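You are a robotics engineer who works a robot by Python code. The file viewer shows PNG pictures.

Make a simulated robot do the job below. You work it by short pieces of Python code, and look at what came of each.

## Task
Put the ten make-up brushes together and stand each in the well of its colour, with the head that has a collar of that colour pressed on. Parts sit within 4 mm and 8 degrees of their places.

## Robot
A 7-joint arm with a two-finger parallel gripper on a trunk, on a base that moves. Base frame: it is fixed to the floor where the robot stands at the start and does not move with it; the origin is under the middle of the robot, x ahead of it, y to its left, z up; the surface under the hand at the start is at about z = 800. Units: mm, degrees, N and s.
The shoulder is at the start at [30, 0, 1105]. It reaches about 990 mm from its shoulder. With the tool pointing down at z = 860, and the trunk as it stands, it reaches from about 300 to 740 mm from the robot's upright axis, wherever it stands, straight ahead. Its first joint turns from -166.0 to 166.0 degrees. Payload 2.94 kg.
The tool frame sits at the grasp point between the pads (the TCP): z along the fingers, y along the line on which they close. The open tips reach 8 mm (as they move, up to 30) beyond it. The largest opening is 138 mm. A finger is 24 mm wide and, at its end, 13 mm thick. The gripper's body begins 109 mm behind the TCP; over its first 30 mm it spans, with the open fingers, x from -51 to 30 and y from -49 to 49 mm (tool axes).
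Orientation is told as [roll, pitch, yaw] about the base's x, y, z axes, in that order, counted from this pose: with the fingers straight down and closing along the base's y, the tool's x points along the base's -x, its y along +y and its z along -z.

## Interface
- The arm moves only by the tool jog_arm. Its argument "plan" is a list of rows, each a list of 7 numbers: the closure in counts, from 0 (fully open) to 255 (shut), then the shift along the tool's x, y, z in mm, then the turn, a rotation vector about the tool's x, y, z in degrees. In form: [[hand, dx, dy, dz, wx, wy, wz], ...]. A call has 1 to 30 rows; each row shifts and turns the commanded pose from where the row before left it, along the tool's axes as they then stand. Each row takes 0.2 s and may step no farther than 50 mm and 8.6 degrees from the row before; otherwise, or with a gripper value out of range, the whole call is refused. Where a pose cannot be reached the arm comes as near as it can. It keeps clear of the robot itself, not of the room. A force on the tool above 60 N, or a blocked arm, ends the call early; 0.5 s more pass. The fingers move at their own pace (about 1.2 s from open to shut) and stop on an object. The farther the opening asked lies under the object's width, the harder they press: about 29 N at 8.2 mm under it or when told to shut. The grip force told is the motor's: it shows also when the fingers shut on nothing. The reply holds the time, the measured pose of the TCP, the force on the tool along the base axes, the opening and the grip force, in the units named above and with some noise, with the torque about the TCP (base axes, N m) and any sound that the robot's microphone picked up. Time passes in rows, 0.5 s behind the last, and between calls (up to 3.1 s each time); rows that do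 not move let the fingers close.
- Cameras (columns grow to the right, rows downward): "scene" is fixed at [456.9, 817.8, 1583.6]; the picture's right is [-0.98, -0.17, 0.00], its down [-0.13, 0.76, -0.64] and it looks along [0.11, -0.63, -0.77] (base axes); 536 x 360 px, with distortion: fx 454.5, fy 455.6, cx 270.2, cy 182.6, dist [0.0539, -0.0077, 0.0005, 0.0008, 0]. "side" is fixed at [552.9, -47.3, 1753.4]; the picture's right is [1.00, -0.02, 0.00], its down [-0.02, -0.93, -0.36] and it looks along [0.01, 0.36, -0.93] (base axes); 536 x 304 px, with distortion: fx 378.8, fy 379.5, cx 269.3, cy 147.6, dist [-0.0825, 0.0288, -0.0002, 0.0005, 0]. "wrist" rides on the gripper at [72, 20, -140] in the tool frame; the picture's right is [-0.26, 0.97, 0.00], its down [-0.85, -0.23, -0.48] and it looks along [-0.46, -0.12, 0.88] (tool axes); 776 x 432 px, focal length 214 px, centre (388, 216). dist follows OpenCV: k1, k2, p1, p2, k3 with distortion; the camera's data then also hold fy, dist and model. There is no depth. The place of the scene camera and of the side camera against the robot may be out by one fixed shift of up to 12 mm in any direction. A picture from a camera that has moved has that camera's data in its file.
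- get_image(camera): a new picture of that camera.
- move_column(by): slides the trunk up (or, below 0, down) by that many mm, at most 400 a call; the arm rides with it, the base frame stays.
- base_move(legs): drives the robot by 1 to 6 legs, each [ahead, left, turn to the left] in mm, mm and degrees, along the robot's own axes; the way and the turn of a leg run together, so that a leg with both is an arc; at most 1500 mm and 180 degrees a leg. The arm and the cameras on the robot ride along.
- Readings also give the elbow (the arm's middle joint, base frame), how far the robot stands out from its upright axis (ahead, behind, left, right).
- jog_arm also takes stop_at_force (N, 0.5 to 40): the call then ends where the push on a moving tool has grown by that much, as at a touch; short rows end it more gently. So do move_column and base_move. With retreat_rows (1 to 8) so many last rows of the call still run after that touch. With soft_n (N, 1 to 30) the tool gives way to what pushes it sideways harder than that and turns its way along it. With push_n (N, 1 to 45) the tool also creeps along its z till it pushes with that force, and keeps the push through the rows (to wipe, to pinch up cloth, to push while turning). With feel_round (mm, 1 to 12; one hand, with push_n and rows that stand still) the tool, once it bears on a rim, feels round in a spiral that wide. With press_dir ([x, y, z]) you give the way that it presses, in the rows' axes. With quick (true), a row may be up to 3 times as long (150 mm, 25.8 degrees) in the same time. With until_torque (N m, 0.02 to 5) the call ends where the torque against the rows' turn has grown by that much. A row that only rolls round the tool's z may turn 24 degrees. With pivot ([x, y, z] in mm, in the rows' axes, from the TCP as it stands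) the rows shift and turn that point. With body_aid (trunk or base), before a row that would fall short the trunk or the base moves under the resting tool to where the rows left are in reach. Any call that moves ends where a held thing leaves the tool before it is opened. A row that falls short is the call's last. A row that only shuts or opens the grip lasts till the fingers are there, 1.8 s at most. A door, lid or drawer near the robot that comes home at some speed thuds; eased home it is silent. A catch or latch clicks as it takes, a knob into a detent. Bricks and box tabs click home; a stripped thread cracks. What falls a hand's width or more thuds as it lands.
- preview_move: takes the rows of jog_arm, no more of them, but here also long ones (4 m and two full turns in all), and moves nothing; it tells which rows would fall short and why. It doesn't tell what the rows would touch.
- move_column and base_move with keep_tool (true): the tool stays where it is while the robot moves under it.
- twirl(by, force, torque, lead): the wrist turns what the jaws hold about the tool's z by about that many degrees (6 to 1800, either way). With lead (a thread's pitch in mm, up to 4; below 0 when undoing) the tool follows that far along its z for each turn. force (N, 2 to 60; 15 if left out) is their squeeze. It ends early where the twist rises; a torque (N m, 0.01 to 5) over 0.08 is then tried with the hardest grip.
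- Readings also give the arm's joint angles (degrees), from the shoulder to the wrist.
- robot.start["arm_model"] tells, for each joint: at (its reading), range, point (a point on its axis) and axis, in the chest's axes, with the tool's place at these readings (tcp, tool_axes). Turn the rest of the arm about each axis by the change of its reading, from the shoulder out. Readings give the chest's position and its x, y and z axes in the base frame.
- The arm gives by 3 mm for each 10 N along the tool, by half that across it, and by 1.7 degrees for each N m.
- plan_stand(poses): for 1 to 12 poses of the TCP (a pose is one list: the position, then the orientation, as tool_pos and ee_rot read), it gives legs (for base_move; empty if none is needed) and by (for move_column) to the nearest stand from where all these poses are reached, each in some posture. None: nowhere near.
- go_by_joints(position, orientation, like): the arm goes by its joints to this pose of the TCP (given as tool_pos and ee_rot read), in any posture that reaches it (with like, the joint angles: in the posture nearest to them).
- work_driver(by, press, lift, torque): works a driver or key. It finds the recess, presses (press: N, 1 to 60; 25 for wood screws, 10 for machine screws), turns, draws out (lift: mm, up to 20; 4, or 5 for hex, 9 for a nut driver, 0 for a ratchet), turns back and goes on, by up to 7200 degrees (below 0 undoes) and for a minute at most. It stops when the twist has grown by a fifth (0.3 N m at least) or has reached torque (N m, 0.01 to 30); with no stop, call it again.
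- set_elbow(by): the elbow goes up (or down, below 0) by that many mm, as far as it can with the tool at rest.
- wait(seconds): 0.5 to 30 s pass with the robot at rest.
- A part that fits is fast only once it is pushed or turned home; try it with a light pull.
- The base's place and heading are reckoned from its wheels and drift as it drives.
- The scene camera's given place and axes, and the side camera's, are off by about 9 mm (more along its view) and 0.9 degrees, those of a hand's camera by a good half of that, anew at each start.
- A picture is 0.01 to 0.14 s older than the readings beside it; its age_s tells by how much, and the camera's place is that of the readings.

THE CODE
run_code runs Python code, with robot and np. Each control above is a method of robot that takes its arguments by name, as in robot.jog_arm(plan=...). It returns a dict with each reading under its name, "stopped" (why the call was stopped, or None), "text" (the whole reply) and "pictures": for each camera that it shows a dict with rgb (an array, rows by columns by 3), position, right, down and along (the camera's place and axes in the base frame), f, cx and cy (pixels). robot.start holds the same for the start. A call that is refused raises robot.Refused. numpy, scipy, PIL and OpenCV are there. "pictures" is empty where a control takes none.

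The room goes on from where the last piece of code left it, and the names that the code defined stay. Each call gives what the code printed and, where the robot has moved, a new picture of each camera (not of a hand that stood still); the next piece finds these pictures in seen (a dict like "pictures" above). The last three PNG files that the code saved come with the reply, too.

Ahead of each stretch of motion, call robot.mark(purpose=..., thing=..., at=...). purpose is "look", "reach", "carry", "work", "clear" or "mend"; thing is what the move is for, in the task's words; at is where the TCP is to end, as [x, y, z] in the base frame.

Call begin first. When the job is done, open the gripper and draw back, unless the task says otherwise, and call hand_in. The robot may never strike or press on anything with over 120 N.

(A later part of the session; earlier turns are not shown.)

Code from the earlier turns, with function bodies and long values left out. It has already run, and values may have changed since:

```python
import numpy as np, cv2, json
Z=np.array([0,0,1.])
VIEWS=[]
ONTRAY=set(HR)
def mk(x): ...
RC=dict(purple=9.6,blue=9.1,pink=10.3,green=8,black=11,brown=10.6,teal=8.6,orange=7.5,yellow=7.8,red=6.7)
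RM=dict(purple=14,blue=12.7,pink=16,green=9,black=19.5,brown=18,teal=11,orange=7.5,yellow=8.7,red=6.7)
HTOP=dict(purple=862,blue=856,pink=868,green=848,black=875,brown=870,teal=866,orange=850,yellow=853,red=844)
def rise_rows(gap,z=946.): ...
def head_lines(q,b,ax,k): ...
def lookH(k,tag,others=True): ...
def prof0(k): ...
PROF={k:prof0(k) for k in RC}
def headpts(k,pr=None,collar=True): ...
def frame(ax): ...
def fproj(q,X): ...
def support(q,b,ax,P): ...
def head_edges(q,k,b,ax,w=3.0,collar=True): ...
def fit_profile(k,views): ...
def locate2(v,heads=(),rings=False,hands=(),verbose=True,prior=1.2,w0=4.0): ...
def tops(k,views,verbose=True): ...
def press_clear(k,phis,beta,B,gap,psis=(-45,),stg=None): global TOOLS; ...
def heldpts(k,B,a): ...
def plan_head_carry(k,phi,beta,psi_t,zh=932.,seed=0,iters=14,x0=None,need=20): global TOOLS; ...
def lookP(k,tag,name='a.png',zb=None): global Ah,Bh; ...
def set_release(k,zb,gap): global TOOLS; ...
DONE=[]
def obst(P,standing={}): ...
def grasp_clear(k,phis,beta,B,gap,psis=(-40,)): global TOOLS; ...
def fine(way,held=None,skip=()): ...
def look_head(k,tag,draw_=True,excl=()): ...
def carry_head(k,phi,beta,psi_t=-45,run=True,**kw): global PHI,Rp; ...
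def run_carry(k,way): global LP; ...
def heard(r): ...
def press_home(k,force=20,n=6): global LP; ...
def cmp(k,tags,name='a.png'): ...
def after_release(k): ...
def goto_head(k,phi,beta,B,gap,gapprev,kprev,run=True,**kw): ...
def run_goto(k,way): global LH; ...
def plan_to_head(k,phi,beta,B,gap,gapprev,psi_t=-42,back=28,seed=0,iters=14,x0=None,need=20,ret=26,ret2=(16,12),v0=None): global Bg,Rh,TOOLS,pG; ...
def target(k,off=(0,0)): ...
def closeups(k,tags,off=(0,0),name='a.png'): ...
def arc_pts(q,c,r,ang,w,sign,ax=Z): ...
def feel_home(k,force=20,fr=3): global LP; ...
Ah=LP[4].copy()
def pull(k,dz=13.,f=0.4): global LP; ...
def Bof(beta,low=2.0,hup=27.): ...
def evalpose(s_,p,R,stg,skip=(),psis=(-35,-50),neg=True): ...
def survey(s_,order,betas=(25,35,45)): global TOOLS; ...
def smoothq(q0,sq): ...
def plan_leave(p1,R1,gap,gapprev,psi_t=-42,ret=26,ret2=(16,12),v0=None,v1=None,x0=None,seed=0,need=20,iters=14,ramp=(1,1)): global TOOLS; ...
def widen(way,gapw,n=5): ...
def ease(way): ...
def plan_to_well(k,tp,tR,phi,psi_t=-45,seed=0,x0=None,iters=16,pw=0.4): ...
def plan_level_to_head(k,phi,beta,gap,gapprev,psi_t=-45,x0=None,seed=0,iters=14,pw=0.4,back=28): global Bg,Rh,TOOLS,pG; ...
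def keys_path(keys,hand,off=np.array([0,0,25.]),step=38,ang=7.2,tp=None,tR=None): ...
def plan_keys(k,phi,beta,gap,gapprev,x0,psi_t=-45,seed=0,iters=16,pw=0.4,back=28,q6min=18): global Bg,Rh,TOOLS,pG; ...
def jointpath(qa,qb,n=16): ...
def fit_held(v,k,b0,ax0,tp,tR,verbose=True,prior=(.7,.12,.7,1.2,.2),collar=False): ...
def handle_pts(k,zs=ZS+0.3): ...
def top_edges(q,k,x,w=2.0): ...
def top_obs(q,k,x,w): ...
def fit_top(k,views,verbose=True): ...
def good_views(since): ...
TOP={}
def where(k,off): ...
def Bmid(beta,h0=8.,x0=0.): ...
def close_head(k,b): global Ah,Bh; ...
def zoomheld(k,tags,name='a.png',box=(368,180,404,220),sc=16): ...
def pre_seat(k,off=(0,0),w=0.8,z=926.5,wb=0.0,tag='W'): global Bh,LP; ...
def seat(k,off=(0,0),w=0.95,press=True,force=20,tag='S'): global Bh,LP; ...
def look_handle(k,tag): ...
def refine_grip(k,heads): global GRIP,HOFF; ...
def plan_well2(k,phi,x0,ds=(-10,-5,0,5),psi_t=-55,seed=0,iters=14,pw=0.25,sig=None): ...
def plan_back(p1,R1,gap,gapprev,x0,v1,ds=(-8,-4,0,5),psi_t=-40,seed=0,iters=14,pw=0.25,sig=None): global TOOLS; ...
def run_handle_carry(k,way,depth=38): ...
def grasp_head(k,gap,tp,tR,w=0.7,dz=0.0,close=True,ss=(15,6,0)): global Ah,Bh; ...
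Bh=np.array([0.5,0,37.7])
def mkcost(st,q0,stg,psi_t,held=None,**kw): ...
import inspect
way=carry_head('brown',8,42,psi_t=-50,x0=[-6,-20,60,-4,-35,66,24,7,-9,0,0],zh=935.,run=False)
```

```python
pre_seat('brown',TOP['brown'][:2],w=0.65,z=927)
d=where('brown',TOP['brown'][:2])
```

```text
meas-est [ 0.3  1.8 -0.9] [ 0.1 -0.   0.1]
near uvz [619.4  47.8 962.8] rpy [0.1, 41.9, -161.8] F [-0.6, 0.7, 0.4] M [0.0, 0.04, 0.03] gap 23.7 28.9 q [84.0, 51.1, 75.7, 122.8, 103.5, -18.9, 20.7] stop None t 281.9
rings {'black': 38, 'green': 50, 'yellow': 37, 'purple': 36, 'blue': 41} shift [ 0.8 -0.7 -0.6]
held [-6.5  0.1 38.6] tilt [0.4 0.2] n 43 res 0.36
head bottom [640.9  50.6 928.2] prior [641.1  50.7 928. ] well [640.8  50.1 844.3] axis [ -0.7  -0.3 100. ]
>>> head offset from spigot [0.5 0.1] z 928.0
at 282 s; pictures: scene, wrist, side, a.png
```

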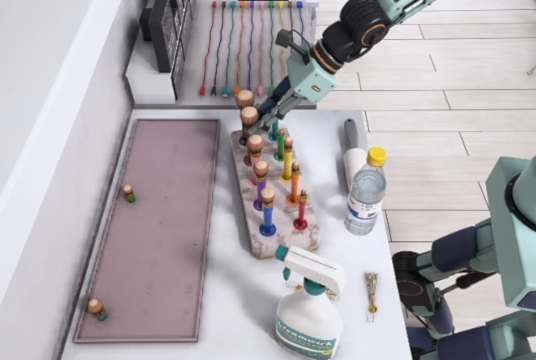

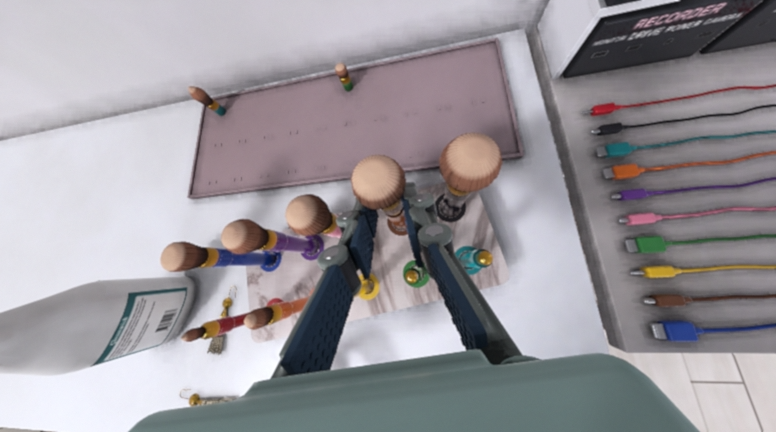

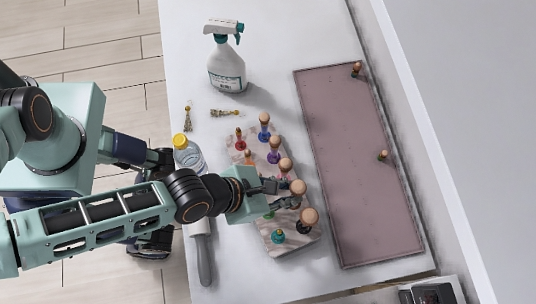

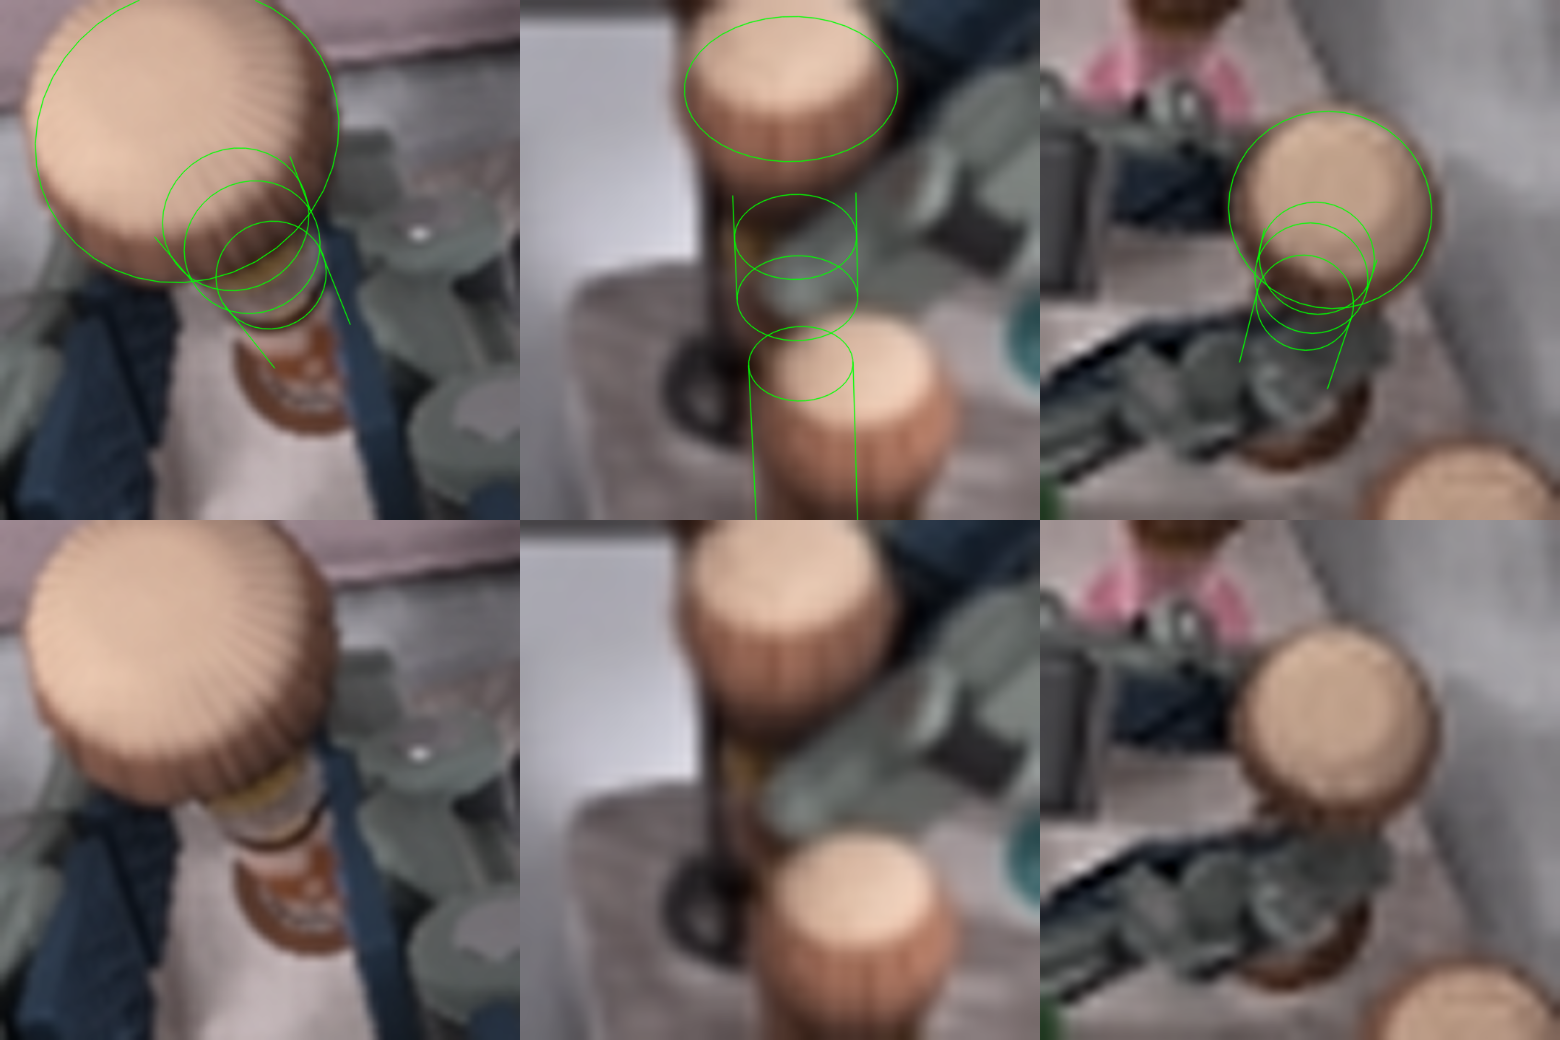

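```python
ok=seat('brown',TOP['brown'][:2],w=0.9); print(ok)
```

```text
meas-est [0.5 0.1 1. ] [-0.1  0.   0.2]
seat uvz [621.1  46.2 953.4] rpy [0.1, 42.0, -162.0] F [0.7, 0.5, -0.7] M [-0.03, -0.02, -0.03] gap 23.2 28.2 q [83.1, 50.8, 73.5, 123.0, 101.4, -17.1, 22.4] stop stopped in row 6: the force on the tool changed by as much as was asked; the commanded pose now lies on the row's line, as far along as the tool got t 283.7
   (stopped; estimate reset to reading)
[]
rings {'black': 39, 'green': 50, 'yellow': 35, 'purple': 50, 'blue': 42} shift [ 0.   0.2 -0.8]
held [-6.2  0.1 38.5] tilt [0.1 0.3] n 43 res 0.4
head bottom [641.1  49.4 919.9] prior [641.2  49.5 919.5] well [640.8  50.1 844.3] axis [ -0.2  -0.3 100. ]
   meas-est [-0.8  0.5 -0.7] [-0.1 -0.   0.2]
press uvz [618.5  47.4 947. ] rpy [0.6, 43.2, -161.4] F [-0.7, -1.3, 17.2] M [0.08, -0.31, -0.04] gap 22.5 28.8 q [82.0, 49.5, 70.4, 123.7, 96.8, -13.1, 26.6] stop None t 285.2
['mean force: [-0.64, -0.49, 12.36]', 'heard: snap']
rings {'black': 35, 'teal': 34, 'green': 50, 'purple': 61, 'blue': 45} shift [ 1.5  0.5 -0.2]
held [-5.3  0.1 38.6] tilt [-0.7  0.3] n 42 res 0.33
head bottom [641.7  50.1 914.2] prior [641.   50.1 913.2] well [640.8  50.1 844.3] axis [ -1.1  -0.  100. ]
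   meas-est [-0.9  0.5 -6.7] [-0.1 -1.3  0.2]
pull uvz [618.8  47.5 951.1] rpy [0.2, 41.9, -162.0] F [0.1, -0.1, -0.3] M [0.03, -0.01, 0.02] gap 22.5 29.5 q [82.8, 50.0, 72.7, 123.3, 100.8, -16.3, 23.5] stop None t 286.1
[]
rings {'black': 34, 'green': 49, 'purple': 48, 'blue': 42} shift [-0.6 -1.4 -0. ]
held [-5.4  0.1 38.6] tilt [-0.7  0.3] n 42 res 0.33
head bottom [640.5  48.9 918. ] prior [639.8  48.9 917.1] well [640.8  50.1 844.3] axis [  1.2   0.2 100. ]
   meas-est [-0.5 -0.9  4.3] [-0.1  1.3 -0.6]
True
at 286 s; pictures: scene, wrist, side, a.png, b.png
```

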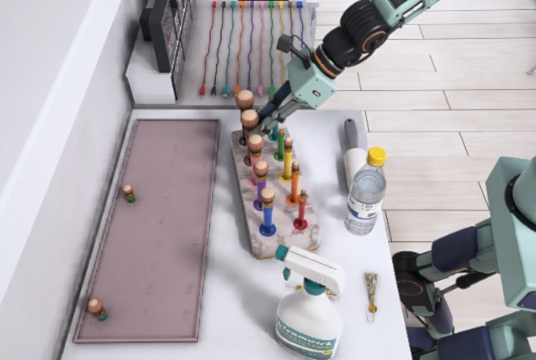

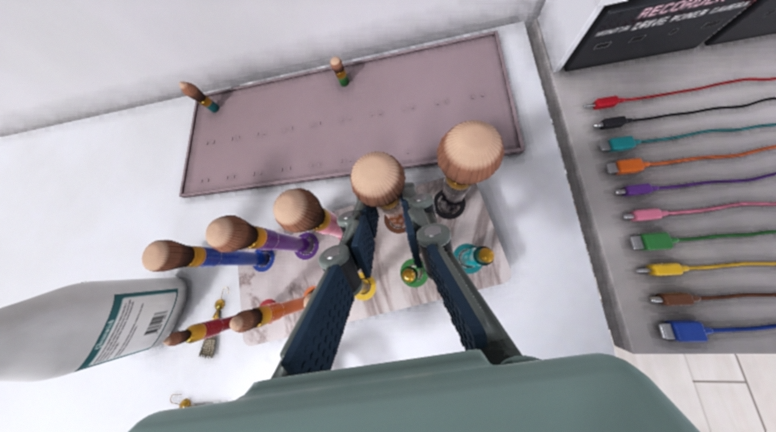

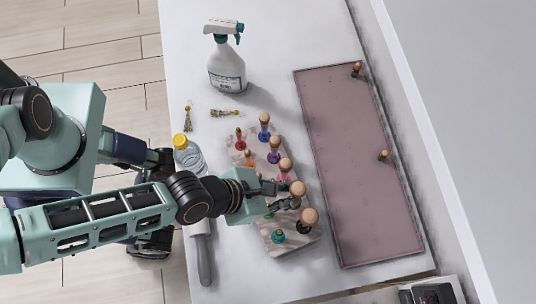

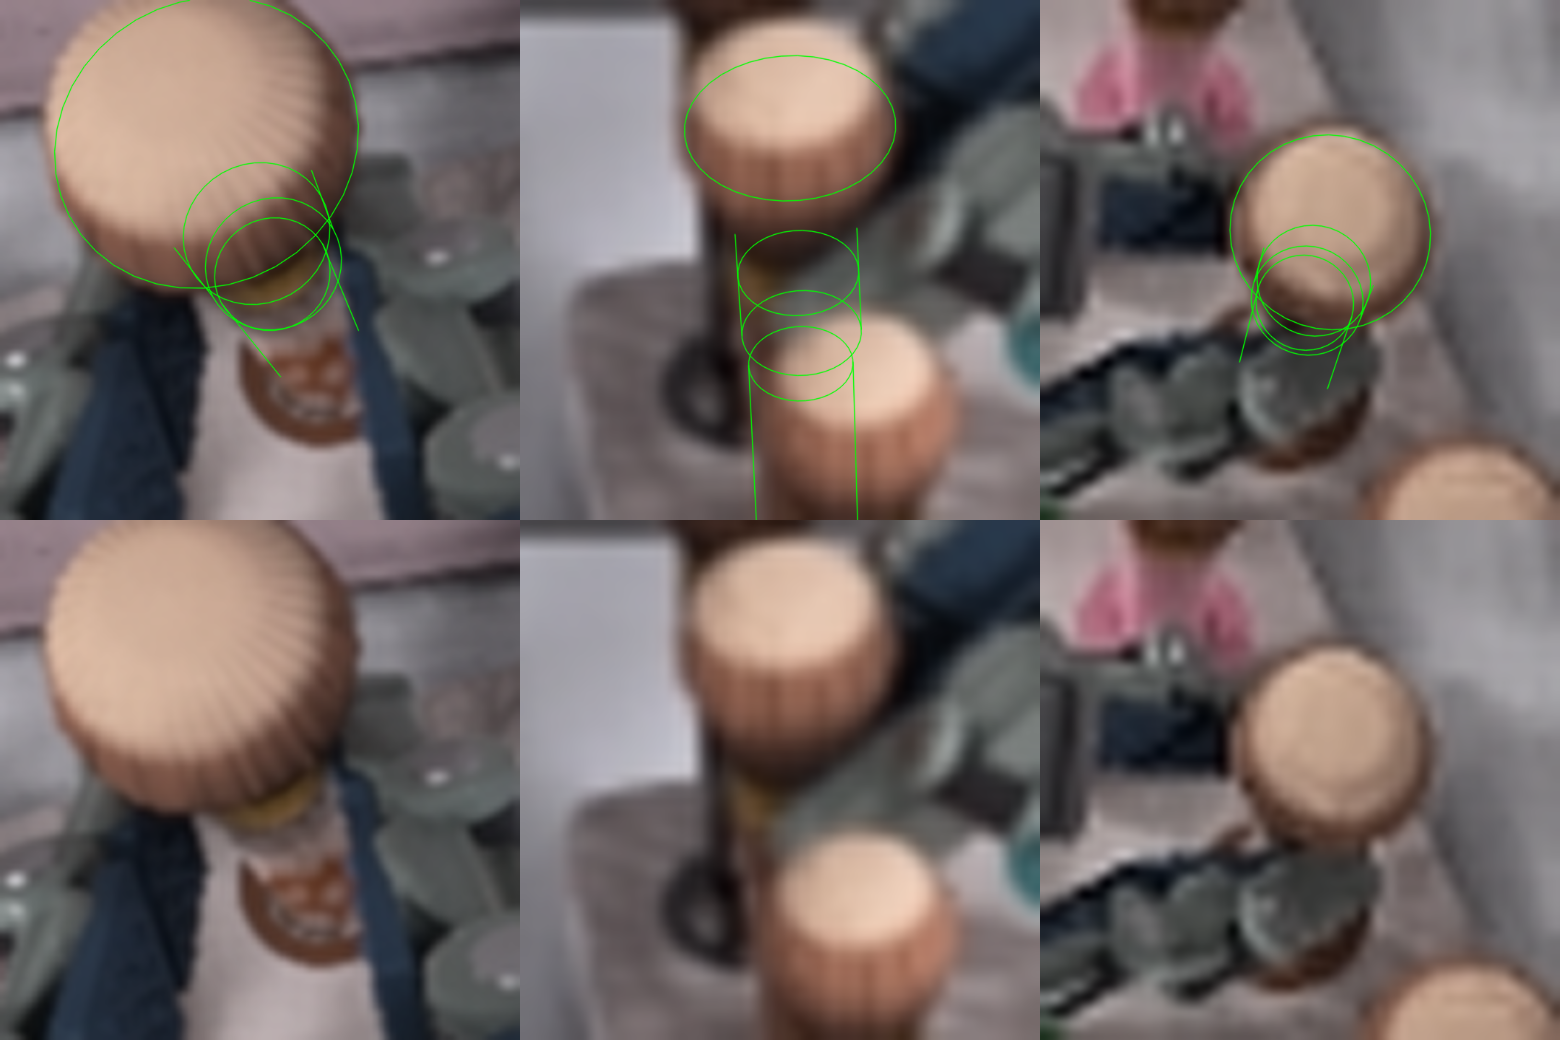

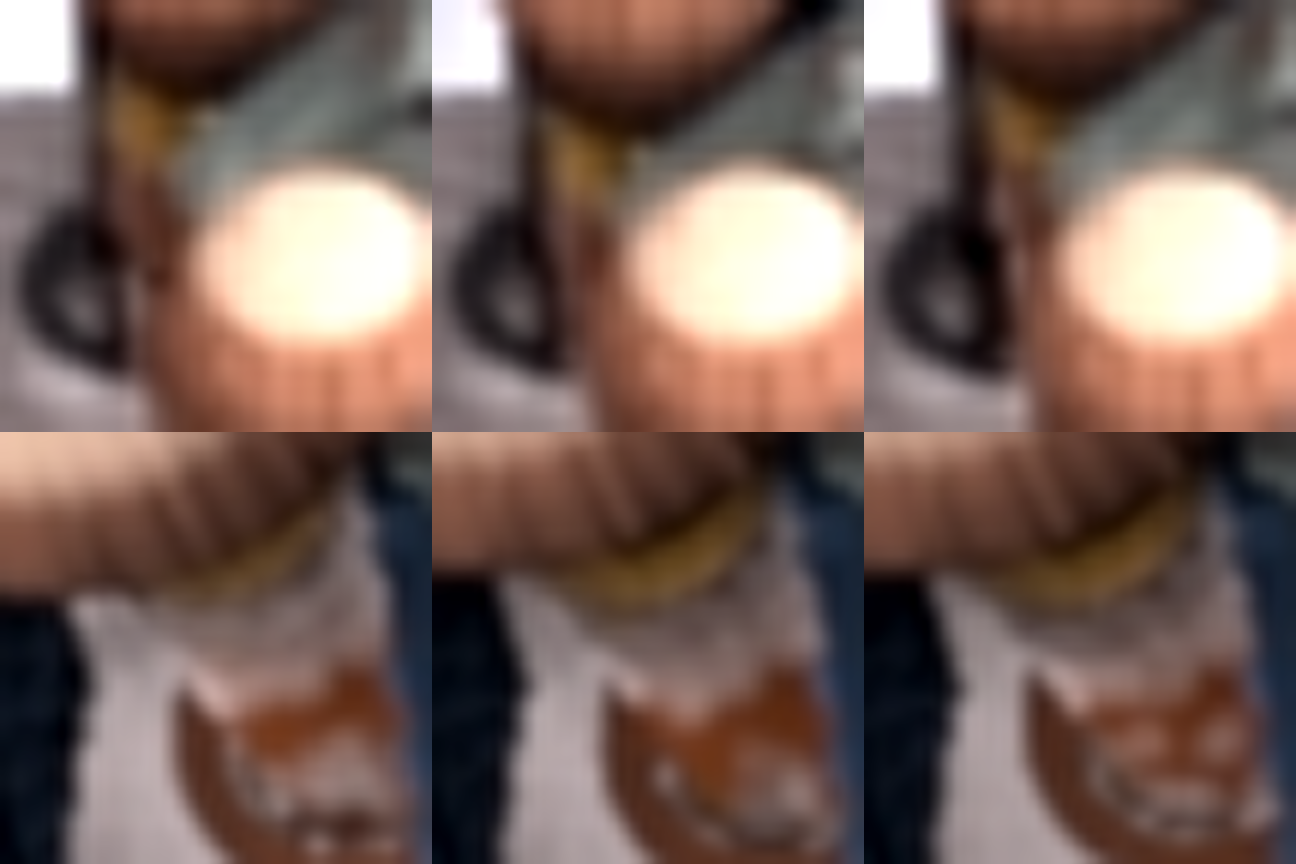

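```python
set_release('brown',912.5,36)
after_release('brown')
print(DONE,ONTRAY)
for kk in ['teal','green']:
    print(kk,RC[kk],RM[kk],HTOP[kk],PROF[kk])
for be in [35,42]:
    Bt=Bof(be,2.3,24); print(be,Bt)
    grasp_clear('teal',[0,5,10,15],be,Bt,32)
    press_clear('teal',[-8,-4,0,4,8,12],be,Bt,19)
```

```text
set uvz [618.6  47.7 947.8] rpy [0.3, 42.0, -161.9] F [-0.1, -1.1, 1.5] M [-0.04, -0.05, -0.04] gap 22.5 28.3 q [81.6, 49.1, 71.1, 123.5, 98.7, -14.8, 25.9] stop None t 286.7
open uvz [620.1  49.  946.7] rpy [-0.2, 42.2, -162.3] F [-0.2, 1.0, -0.6] M [-0.03, 0.03, 0.02] gap 36.5 0.1 q [81.9, 49.8, 71.4, 123.3, 99.3, -15.0, 25.1] stop None t 287.3
[]
held [-5.4  1.  36.2] tilt [0.3 0.5] n 43 res 0.37
standing [640.6  50.2 915.7] [ -0.7  -1.1 100. ] well [640.8  50.1 844.3]
   meas-est [0.9 1.4 0.4] [ 0.4 -0.2  0. ]
['blue', 'purple', 'pink', 'yellow', 'red', 'orange', 'black', 'brown'] {'green', 'teal'}
teal 8.6 11 866 [ 7.6  9.  10.3 10.7  8.   4.6  1.6 -0.  35.8]
green 8 9 848 [ 7.   7.8  8.6  8.9  7.6  5.4  4.   0.6 19. ]
35 [-1.8  0.  39.5]
0 psi -40 q [   1.   68.   44.   71.  -85.   37. -116.] [(2.2, 'tray', 'tool'), (8.2, 'table', 'tool'), (44.4, 'wall', 'tool'), (48.5, 'spray', 'fore')]
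5 psi -40 q [   2.   67.   44.   72.  -82.   34. -123.] [(2.2, 'tray', 'tool'), (8.2, 'table', 'tool'), (41.9, 'wall', 'tool'), (57.7, 'spray', 'fore')]
10 psi -40 q [   4.   67.   44.   72.  -78.   31. -132.] [(2.2, 'tray', 'tool'), (8.2, 'table', 'tool'), (39.5, 'wall', 'tool'), (68.2, 'spray', 'fore')]
15 psi -40 q [   5.   67.   44.   72.  -72.   28. -142.] [(2.2, 'tray', 'tool'), (8.2, 'table', 'tool'), (37.1, 'wall', 'tool'), (79.5, 'spray', 'fore')]
-8 psi -45 q [  89.   47.   74.  124.  -80.   24. -145.] [(28.8, 's_green', 'tool'), (44.8, 's_black', 'tool')]
-4 psi -45 q [  89.   47.   73.  123.  -72.   23. -157.] [(30.0, 's_green', 'tool'), (46.4, 's_black', 'tool')]
0 psi -45 q [  90.   47.   72.  121.  -63.   22. -170.] [(31.0, 's_green', 'tool'), (47.4, 's_black', 'tool')]
4 psi -45 q [ 90.  48.  71. 119. -54.  22. 176.] [(31.8, 's_green', 'tool'), (48.0, 's_black', 'tool')]
8 psi -45 q [ 89.  48.  70. 118. -45.  23. 164.] [(32.0, 's_green', 'tool'), (48.7, 's_black', 'tool')]
12 psi -45 q [ 89.  48.  69. 116. -37.  25. 152.] [(32.4, 's_green', 'tool'), (49.2, 's_black', 'tool')]
42 [-4.1  0.  39.7]
0 psi -40 q [   2.   67.   44.   79. -105.   35.  -96.] [(2.2, 'tray', 'tool'), (8.2, 'table', 'tool'), (32.6, 'spray', 'fore'), (44.9, 'wall', 'tool')]
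5 psi -40 q [   5.   67.   44.   79. -105.   30. -101.] [(2.2, 'tray', 'tool'), (8.2, 'table', 'tool'), (42.4, 'wall', 'tool'), (45.7, 'spray', 'fore')]
10 psi -40 q [   6.   67.   44.   80. -103.   26. -108.] [(2.2, 'tray', 'tool'), (8.2, 'table', 'tool'), (39.9, 'wall', 'tool'), (58.3, 'spray', 'fore')]
15 psi -40 q [   8.   67.   44.   79.  -98.   22. -117.] [(2.2, 'tray', 'tool'), (8.2, 'table', 'tool'), (37.5, 'wall', 'tool'), (72.0, 'spray', 'fore')]
-8 psi -45 q [  92.   47.   73.  129. -105.   18. -123.] [(28.7, 's_green', 'tool'), (45.3, 's_black', 'tool')]
-4 psi -45 q [  93.   48.   72.  127.  -94.   15. -139.] [(30.1, 's_green', 'tool'), (46.8, 's_black', 'tool')]
0 psi -45 q [  93.   48.   71.  126.  -76.   13. -160.] [(30.9, 's_green', 'tool'), (47.8, 's_black', 'tool')]
4 psi -45 q [ 93.  49.  70. 124. -56.  13. 176.] [(31.9, 's_green', 'tool'), (48.5, 's_black', 'tool')]
8 psi -45 q [ 93.  49.  69. 121. -38.  14. 154.] [(32.0, 's_green', 'tool'), (49.2, 's_black', 'tool')]
12 psi -45 q [ 92.  50.  68. 119. -26.  17. 138.] [(32.4, 's_green', 'tool'), (49.7, 's_black', 'tool')]
at 288 s; pictures: scene, wrist, side
```

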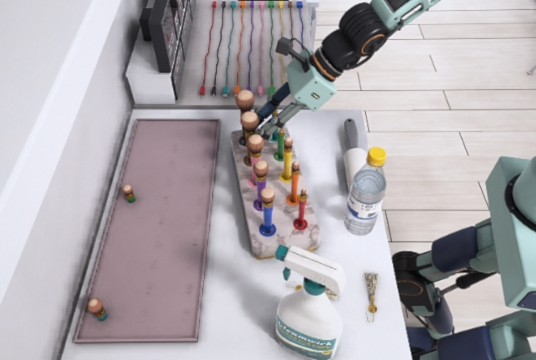

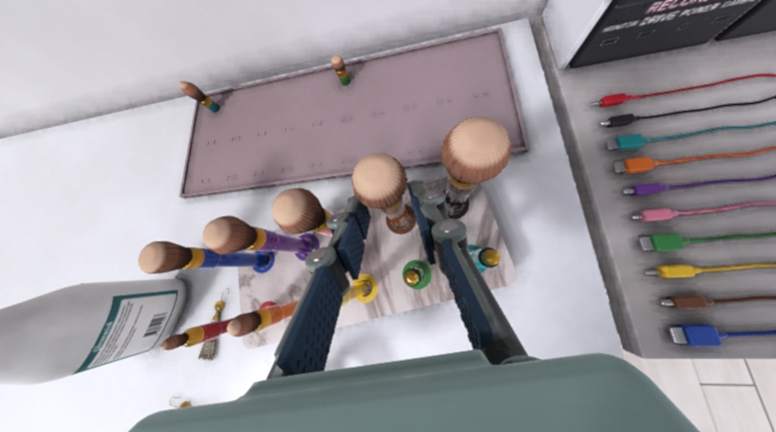

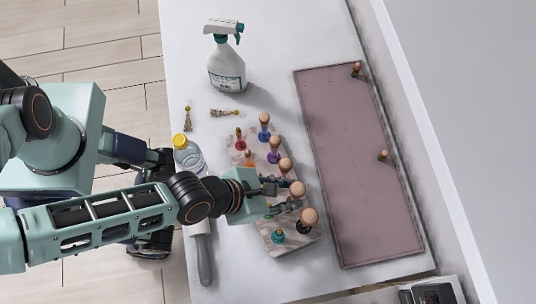

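```python
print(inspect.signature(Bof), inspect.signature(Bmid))
for kk in ['red','orange','yellow']:
    print(kk,RC[kk],RM[kk],HTOP[kk],PROF[kk])
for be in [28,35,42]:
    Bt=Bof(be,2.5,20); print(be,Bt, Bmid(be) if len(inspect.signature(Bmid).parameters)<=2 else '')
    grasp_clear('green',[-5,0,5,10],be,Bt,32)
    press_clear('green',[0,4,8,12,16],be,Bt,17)
```

```text
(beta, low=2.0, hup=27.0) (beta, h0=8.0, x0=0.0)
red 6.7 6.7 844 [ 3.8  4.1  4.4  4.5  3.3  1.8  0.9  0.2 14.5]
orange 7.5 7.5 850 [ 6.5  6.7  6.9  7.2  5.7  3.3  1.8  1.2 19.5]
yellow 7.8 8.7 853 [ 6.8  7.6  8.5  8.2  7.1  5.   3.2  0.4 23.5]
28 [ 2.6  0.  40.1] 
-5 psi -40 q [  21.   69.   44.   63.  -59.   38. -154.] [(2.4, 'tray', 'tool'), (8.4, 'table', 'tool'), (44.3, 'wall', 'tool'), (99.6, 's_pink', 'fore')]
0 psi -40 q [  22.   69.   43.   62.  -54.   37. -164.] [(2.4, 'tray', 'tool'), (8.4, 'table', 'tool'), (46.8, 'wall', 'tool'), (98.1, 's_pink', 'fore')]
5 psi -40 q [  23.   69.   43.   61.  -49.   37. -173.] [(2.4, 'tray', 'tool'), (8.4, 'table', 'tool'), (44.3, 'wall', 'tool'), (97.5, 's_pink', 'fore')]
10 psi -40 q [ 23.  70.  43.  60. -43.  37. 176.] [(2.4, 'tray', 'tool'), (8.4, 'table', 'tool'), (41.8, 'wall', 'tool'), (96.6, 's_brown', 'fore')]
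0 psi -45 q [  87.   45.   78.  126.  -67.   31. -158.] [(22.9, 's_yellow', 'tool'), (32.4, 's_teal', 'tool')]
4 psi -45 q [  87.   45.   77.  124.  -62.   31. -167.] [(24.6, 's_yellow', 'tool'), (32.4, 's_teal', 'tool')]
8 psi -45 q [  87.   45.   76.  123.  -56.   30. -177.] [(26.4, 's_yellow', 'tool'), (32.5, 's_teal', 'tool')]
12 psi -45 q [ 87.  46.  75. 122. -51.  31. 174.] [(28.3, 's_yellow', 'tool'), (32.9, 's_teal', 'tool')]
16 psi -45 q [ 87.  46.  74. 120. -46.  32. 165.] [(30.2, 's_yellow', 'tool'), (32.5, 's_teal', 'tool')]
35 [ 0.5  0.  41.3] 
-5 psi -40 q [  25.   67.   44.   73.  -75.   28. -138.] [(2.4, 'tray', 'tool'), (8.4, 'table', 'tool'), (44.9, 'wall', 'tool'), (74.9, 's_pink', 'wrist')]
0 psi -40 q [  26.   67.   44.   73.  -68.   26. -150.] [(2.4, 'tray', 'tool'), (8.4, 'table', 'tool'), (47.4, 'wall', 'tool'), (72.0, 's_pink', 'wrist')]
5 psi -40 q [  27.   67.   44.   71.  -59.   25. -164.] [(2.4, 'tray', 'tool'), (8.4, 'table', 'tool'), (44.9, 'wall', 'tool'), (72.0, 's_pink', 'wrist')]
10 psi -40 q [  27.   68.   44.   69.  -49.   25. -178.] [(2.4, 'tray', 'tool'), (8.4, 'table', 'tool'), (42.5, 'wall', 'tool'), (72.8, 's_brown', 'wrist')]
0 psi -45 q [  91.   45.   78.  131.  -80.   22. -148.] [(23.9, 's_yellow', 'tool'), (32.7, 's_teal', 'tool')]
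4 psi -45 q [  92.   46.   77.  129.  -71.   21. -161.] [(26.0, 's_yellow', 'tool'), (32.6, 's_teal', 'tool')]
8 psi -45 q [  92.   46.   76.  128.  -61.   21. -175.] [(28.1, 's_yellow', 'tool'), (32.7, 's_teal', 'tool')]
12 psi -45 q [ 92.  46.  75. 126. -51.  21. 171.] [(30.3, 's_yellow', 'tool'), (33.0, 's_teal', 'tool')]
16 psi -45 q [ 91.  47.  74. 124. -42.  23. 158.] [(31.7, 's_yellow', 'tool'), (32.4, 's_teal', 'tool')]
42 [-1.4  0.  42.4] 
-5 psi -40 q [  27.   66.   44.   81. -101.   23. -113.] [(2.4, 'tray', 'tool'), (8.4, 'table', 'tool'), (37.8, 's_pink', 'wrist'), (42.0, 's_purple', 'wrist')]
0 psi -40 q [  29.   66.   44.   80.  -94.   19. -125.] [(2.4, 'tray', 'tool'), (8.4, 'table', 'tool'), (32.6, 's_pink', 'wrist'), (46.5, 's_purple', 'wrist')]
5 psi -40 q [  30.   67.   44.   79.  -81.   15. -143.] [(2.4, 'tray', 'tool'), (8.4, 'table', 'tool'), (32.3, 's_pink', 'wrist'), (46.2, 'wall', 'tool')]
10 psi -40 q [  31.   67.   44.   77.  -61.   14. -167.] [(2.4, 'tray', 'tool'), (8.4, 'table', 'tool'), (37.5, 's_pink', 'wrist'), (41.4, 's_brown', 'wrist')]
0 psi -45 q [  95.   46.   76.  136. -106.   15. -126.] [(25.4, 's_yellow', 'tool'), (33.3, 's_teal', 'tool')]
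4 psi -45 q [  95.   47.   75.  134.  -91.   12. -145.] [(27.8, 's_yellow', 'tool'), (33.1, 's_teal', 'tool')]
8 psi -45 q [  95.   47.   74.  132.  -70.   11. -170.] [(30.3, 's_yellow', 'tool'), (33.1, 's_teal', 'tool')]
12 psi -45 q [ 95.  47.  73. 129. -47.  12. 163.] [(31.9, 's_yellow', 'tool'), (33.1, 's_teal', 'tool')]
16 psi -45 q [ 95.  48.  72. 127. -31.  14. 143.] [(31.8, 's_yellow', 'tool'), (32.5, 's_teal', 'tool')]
at 288 s; pictures: none, as the robot has not moved
```

```python
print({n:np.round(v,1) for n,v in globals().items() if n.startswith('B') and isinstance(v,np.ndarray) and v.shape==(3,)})
for be in [30,35]:
    for hup in [20,24,27]:
        print(be,hup,Bof(be,2.5,hup))
    print('mid',Bmid(be))
Bg=Bof(35,2.6,26)
k='green'
way=goto_head('green',0,35,Bg,32,36,'brown',run=False,psi_t=-42,ret=30,ret2=(20,12),v0=Z*18,x0=[-16,-3,70,-20,-10,80,0,0,0,0,0],back=32)
```

```text
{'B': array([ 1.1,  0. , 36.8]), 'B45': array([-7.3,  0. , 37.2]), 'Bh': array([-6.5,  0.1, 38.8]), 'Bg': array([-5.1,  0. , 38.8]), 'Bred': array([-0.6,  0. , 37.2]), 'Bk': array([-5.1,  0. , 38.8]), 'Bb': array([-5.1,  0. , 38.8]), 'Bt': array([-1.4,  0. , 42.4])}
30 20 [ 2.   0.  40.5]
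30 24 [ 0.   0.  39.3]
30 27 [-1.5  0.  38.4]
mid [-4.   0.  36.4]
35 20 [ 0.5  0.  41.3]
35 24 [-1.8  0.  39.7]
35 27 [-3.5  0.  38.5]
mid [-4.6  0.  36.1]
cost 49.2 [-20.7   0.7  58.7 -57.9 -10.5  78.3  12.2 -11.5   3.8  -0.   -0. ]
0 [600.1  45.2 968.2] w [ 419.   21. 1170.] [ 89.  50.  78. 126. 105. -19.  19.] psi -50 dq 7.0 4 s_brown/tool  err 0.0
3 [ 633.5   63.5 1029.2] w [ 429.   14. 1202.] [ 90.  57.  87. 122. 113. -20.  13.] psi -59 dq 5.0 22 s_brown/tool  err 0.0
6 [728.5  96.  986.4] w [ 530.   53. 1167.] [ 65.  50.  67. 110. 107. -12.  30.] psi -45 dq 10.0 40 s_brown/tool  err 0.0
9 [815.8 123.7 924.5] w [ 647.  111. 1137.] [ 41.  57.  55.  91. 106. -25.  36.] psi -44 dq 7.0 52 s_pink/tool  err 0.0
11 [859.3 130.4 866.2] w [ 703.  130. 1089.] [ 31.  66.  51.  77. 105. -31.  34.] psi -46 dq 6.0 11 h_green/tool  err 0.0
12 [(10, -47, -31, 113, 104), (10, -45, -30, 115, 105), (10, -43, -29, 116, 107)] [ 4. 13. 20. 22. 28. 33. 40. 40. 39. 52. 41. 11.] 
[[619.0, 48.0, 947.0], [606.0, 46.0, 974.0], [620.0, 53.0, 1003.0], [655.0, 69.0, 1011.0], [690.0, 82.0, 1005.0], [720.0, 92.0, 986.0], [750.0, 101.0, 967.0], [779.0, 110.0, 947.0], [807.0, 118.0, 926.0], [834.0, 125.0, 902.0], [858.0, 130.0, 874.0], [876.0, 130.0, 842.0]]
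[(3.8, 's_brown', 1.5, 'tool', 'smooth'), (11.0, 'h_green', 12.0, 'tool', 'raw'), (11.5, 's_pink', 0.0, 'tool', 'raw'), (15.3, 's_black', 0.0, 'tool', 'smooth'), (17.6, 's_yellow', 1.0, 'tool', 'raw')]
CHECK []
at 288 s; pictures: none, as the robot has not moved
```

```python
run_goto('green',way)
print(Bg)
```

```text
Pgreen uvz [859.9 128.  867. ] rpy [-0.3, 34.9, -169.8] F [0.5, -0.2, 0.1] M [0.02, 0.02, -0.01] gap 31.7 0.0 q [31.2, 66.0, 52.0, 76.8, 106.4, -31.0, 32.0] stop None t 290.4
view shift [-0.4 -1.  -0.2] [-0.02, 0.01, -0.0] {'green': (22, 0.38)}
tcp [859.5 127.7 867.7] [ 0.3 -0.2 -0.3] head in tool [-3.6 -2.4 72.2]
[-2.9  0.  39. ]
at 290 s; pictures: scene, wrist, side, a.png
```

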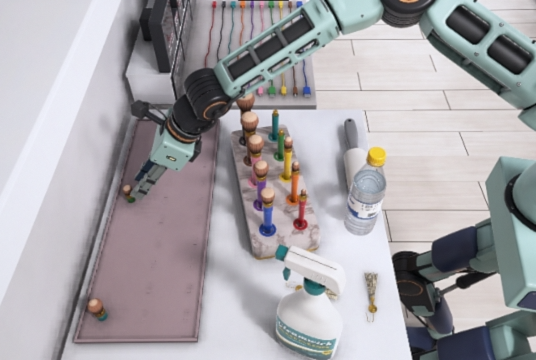

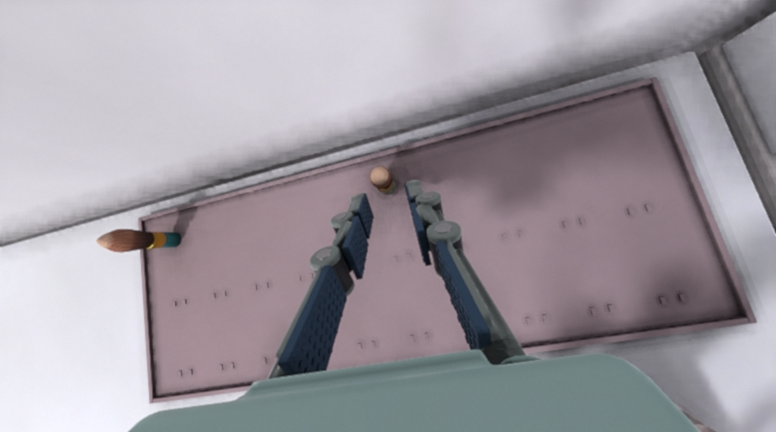

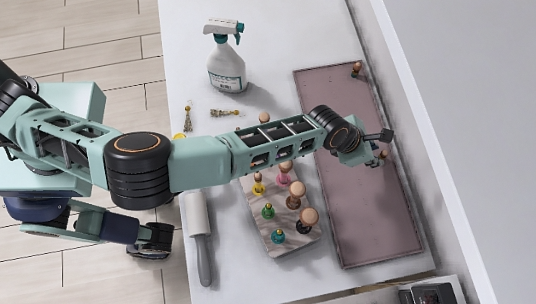

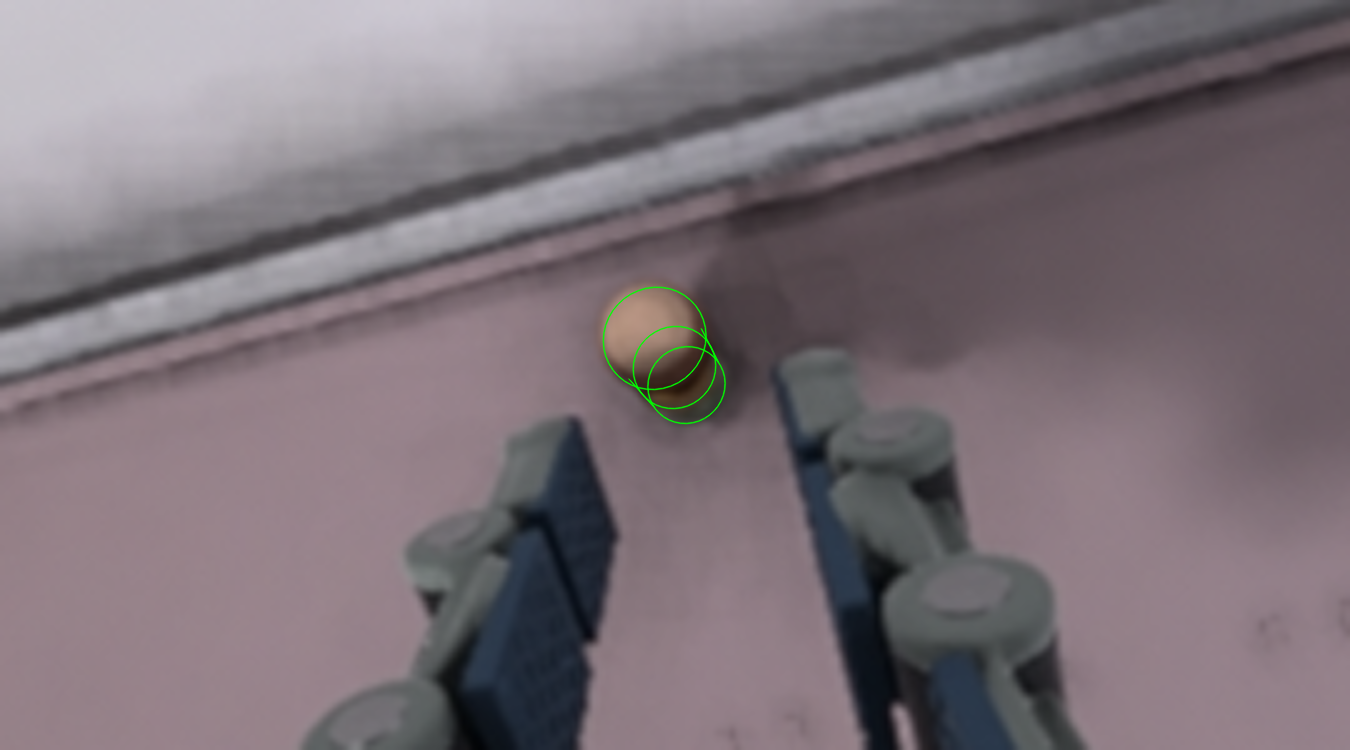

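```python
ok=grasp_head('green',32,*LH,w=0.65,dz=0,ss=(26,13,5,0)); print(ok,Bh,Ah)
```

```text
meas-est [ 0.2 -2.7  1.5] [0.1 0.2 0.4]
in uvz [877.4 133.8 838.9] rpy [-0.2, 34.9, -169.8] F [0.3, 0.0, -0.4] M [0.02, 0.02, 0.0] gap 31.7 0.0 q [28.2, 70.4, 50.7, 71.5, 105.6, -30.4, 31.1] stop None t 292.2
view shift [-0.7 -1.6 -0.3] [-0.02, 0.01, -0.0] {'green': (15, 0.15)}
tcp [877.3 130.8 838.9] [ 0.2 -0.1 -0.1] head in tool [-1.9  0.6 38.4]
   meas-est [-0.4  0.4 -1.1] [0.1 0.1 0.3]
close uvz [877.4 133.9 838.9] rpy [-0.2, 34.8, -170.3] F [0.4, 0.2, 1.2] M [0.0, 0.0, 0.04] gap 17.8 29.6 q [27.9, 70.2, 50.3, 71.6, 105.3, -30.3, 32.1] stop None t 293.0
['mean force: [-0.28, -0.04, -0.08]']
held [-2.  -0.  38.4] tilt [0.1 0. ] n 23 res 0.29
Bh [-2.  -0.  38.4] 2RC 16
True [-2.  -0.  38.4] [ 0.6  0.  -0.8]
at 293 s; pictures: scene, wrist, side, b.png
```

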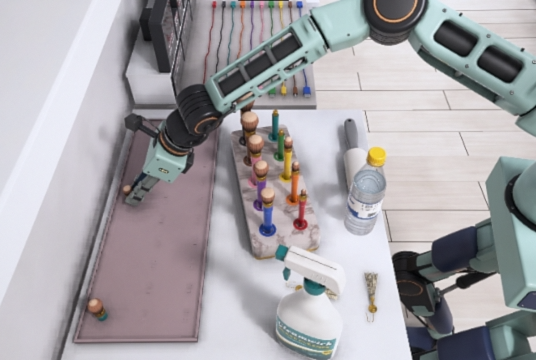

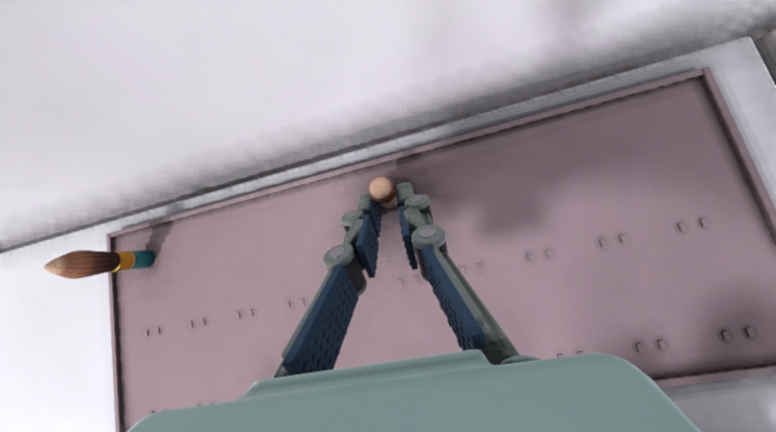

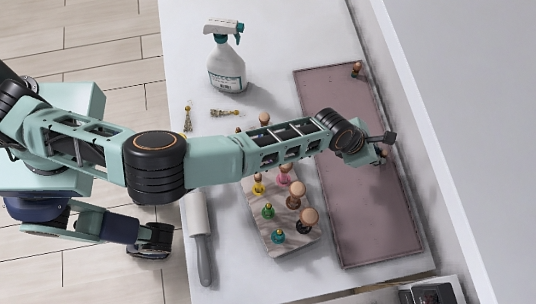

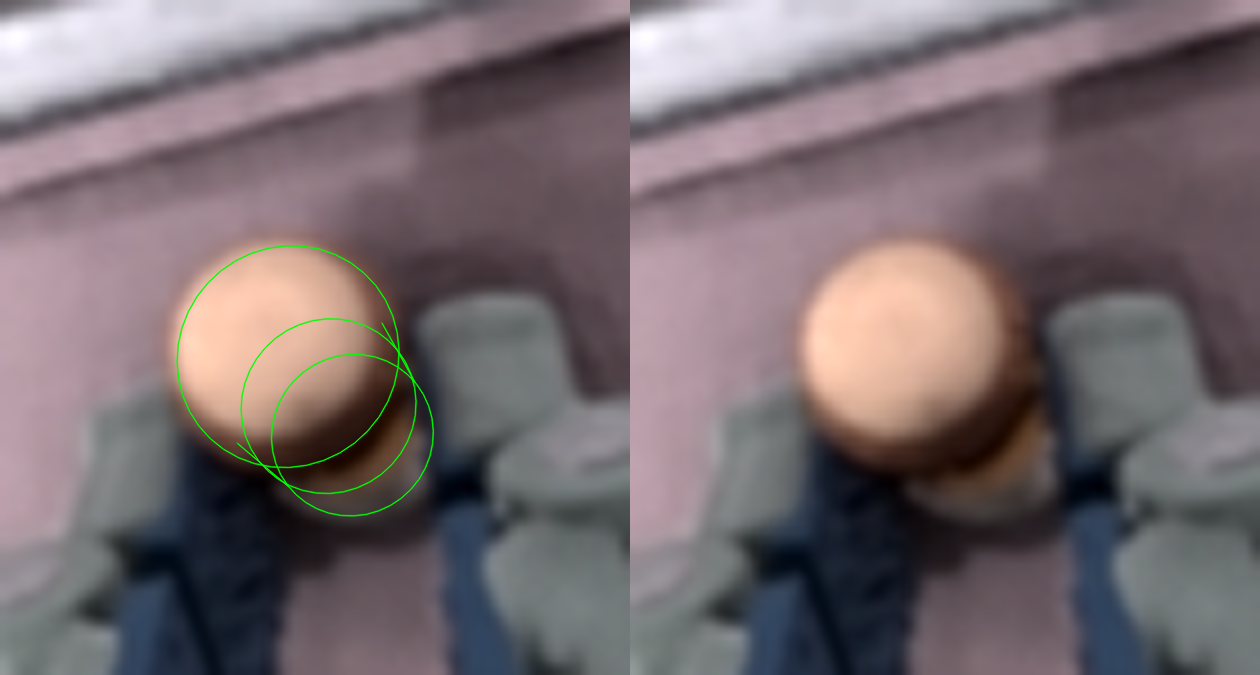

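```python
print([kk for kk in VIEWS[-1]])
for v in VIEWS:
    if v['tag'] in ['Vyellow','Vred','Vorange','Vblue','Vpink','Vpurple'] and 'gap' in v: print(v['tag'],v['gap'],2*RC[v['tag'][1:]])
for kk in ['green','teal']:
    try:
        TOP[kk]=fit_top(kk,[v for v in good_views('R'+kk) if not(v['tag'].endswith(kk) and v['tag'][0]!='R')])
    except Exception as e: print(kk,e)
way=carry_head('green',6,35,psi_t=-46,x0=[0,-5,60,-10,-5,70,0,0,0,0,0],zh=935.,run=False)
```

```text
['position', 'right', 'down', 'along', 'f', 'cx', 'cy', 'age_s', 'rgb', 'f32', 'tag', 'cam', 'tp', 'tR', 'stand', 'gap']
Vblue 19.4 18.2
Vblue 19.4 18.2
Vblue 19.4 18.2
Vpurple 21.4 19.2
Vpurple 21.4 19.2
Vpurple 21.4 19.2
Vpink 21.2 20.6
Vpink 21.2 20.6
Vpink 21.2 20.6
Vyellow 16.5 15.6
Vyellow 16.5 15.6
Vyellow 16.5 15.6
Vred 14.5 13.4
Vred 14.5 13.4
Vred 14.5 13.4
Vorange 15.6 15.0
Vorange 15.6 15.0
Vorange 15.6 15.0
green top [ 0.4  0.4 -1.2] bias 0.57 sd [0.1 0.1 0.3 0.1] rms 0.37 [('Rteal', 8), ('Vorange', 16), ('Worange', 21), ('Sorange', 16), ('Torange', 14), ('Uorange', 14), ('Xorange', 13), ('Vblack', 27), ('Wblack', 22), ('Sblack', 26), ('Tblack', 15), ('Ublack', 23), ('Xblack', 19), ('Sbrown', 10), ('Tbrown', 11)]
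teal top [ 0.4  0.4 -0.4] bias 0.5 sd [0.1 0.2 0.2 0.1] rms 0.23 [('Vorange', 31), ('Worange', 28), ('Sorange', 31), ('Torange', 29), ('Uorange', 31), ('Xorange', 30), ('Vbrown', 16), ('Wbrown', 15), ('Sbrown', 14), ('Tbrown', 14), ('Ubrown', 14), ('Xbrown', 15)]
cost 59.6 [ 17.7   4.2  47.8 -31.6  -8.3  93.7  -3.7 -14.   17.   -0.1   0. ]
0 [869.4 128.  875.2] w [ 706.  123. 1093.] [ 32.  67.  53.  76. 106. -29.  29.] psi -47 dq 4.0 38 tray/tool (34.9, 'tray') err 0.0
3 [783.6 100.5 943.4] w [ 594.   72. 1137.] [ 51.  54.  58. 100. 101. -16.  22.] psi -44 dq 7.0 22 s_brown/tool (106.2, 'tray') err 0.0
6 [ 692.4   73.9 1005.5] w [ 497.   34. 1190.] [ 75.  52.  76. 114. 110. -19.   4.] psi -51 dq 8.0 37 s_brown/tool (55.7, 's_brown') err 0.0
9 [ 589.7   44.9 1024.8] w [ 410.   16. 1227.] [ 96.  51.  90. 124. 120. -28.  -1.] psi -55 dq 5.0 29 s_brown/tool (17.9, 's_brown') err 0.0
11 [555.8  34.8 967.6] w [ 401.   19. 1190.] [ 94.  46.  81. 127. 118. -25.   9.] psi -47 dq 7.0 15 s_green/tool (8.6, 's_green') err 0.0
12 [(8, -48, -25, 120, 99), (8, -47, -25, 121, 101), (9, -46, -24, 122, 103)] [38. 58. 36. 22. 35. 44. 37. 24. 25. 29. 32. 15.] [ 35.  62.  84. 106. 112.  82.  56.  29.  25.  18.  30.   9.]
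[[891.0, 129.0, 843.0], [867.0, 121.0, 871.0], [838.0, 113.0, 893.0], [809.0, 104.0, 915.0], [780.0, 96.0, 937.0], [750.0, 87.0, 958.0], [719.0, 79.0, 978.0], [686.0, 70.0, 994.0], [650.0, 59.0, 1004.0], [614.0, 48.0, 995.0], [586.0, 40.0, 971.0], [576.0, 37.0, 935.0]]
[(-2.2, 'H:tray', 0.0, 'smooth'), (1.3, 'tray', 0.0, 'tool', 'raw'), (3.8, 'H:table', 0.0, 'smooth'), (7.3, 'table', 0.0, 'tool', 'raw'), (8.6, 'H:s_green', 13.5, 'smooth'), (14.6, 's_green', 12.0, 'tool', 'raw'), (15.0, 'H:s_brown', 10.6, 'smooth'), (20.1, 's_brown', 8.9, 'tool', 'smooth')]
CHECK []
at 293 s; pictures: none, as the robot has not moved
```

```python
run_carry('green',way)
print(where('green',TOP['green'][:2]))
```

```text
hover uvz [554.2  36.6 968. ] rpy [0.2, 35.3, -163.9] F [0.0, -0.2, 0.4] M [-0.01, -0.02, -0.04] gap 17.8 28.8 q [93.9, 45.9, 81.2, 127.6, 117.7, -24.3, 9.5] stop None t 295.9
rings {'black': 51, 'teal': 59, 'brown': 45, 'purple': 63, 'orange': 48, 'blue': 63, 'red': 38} shift [ 0.1 -1.1  0.1]
held [-1.9  0.  38.6] tilt [-0.2  0. ] n 18 res 0.31
head bottom [575.8  38.  934.4] prior [575.7  38.  934.5] well [576.1  37.  844.3] axis [ -0.1   0.4 100. ]
>>> head offset from spigot [-0.9  0.7] z 934.5
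[ -0.9   0.7 934.5]
at 296 s; pictures: scene, wrist, side, a.png
```

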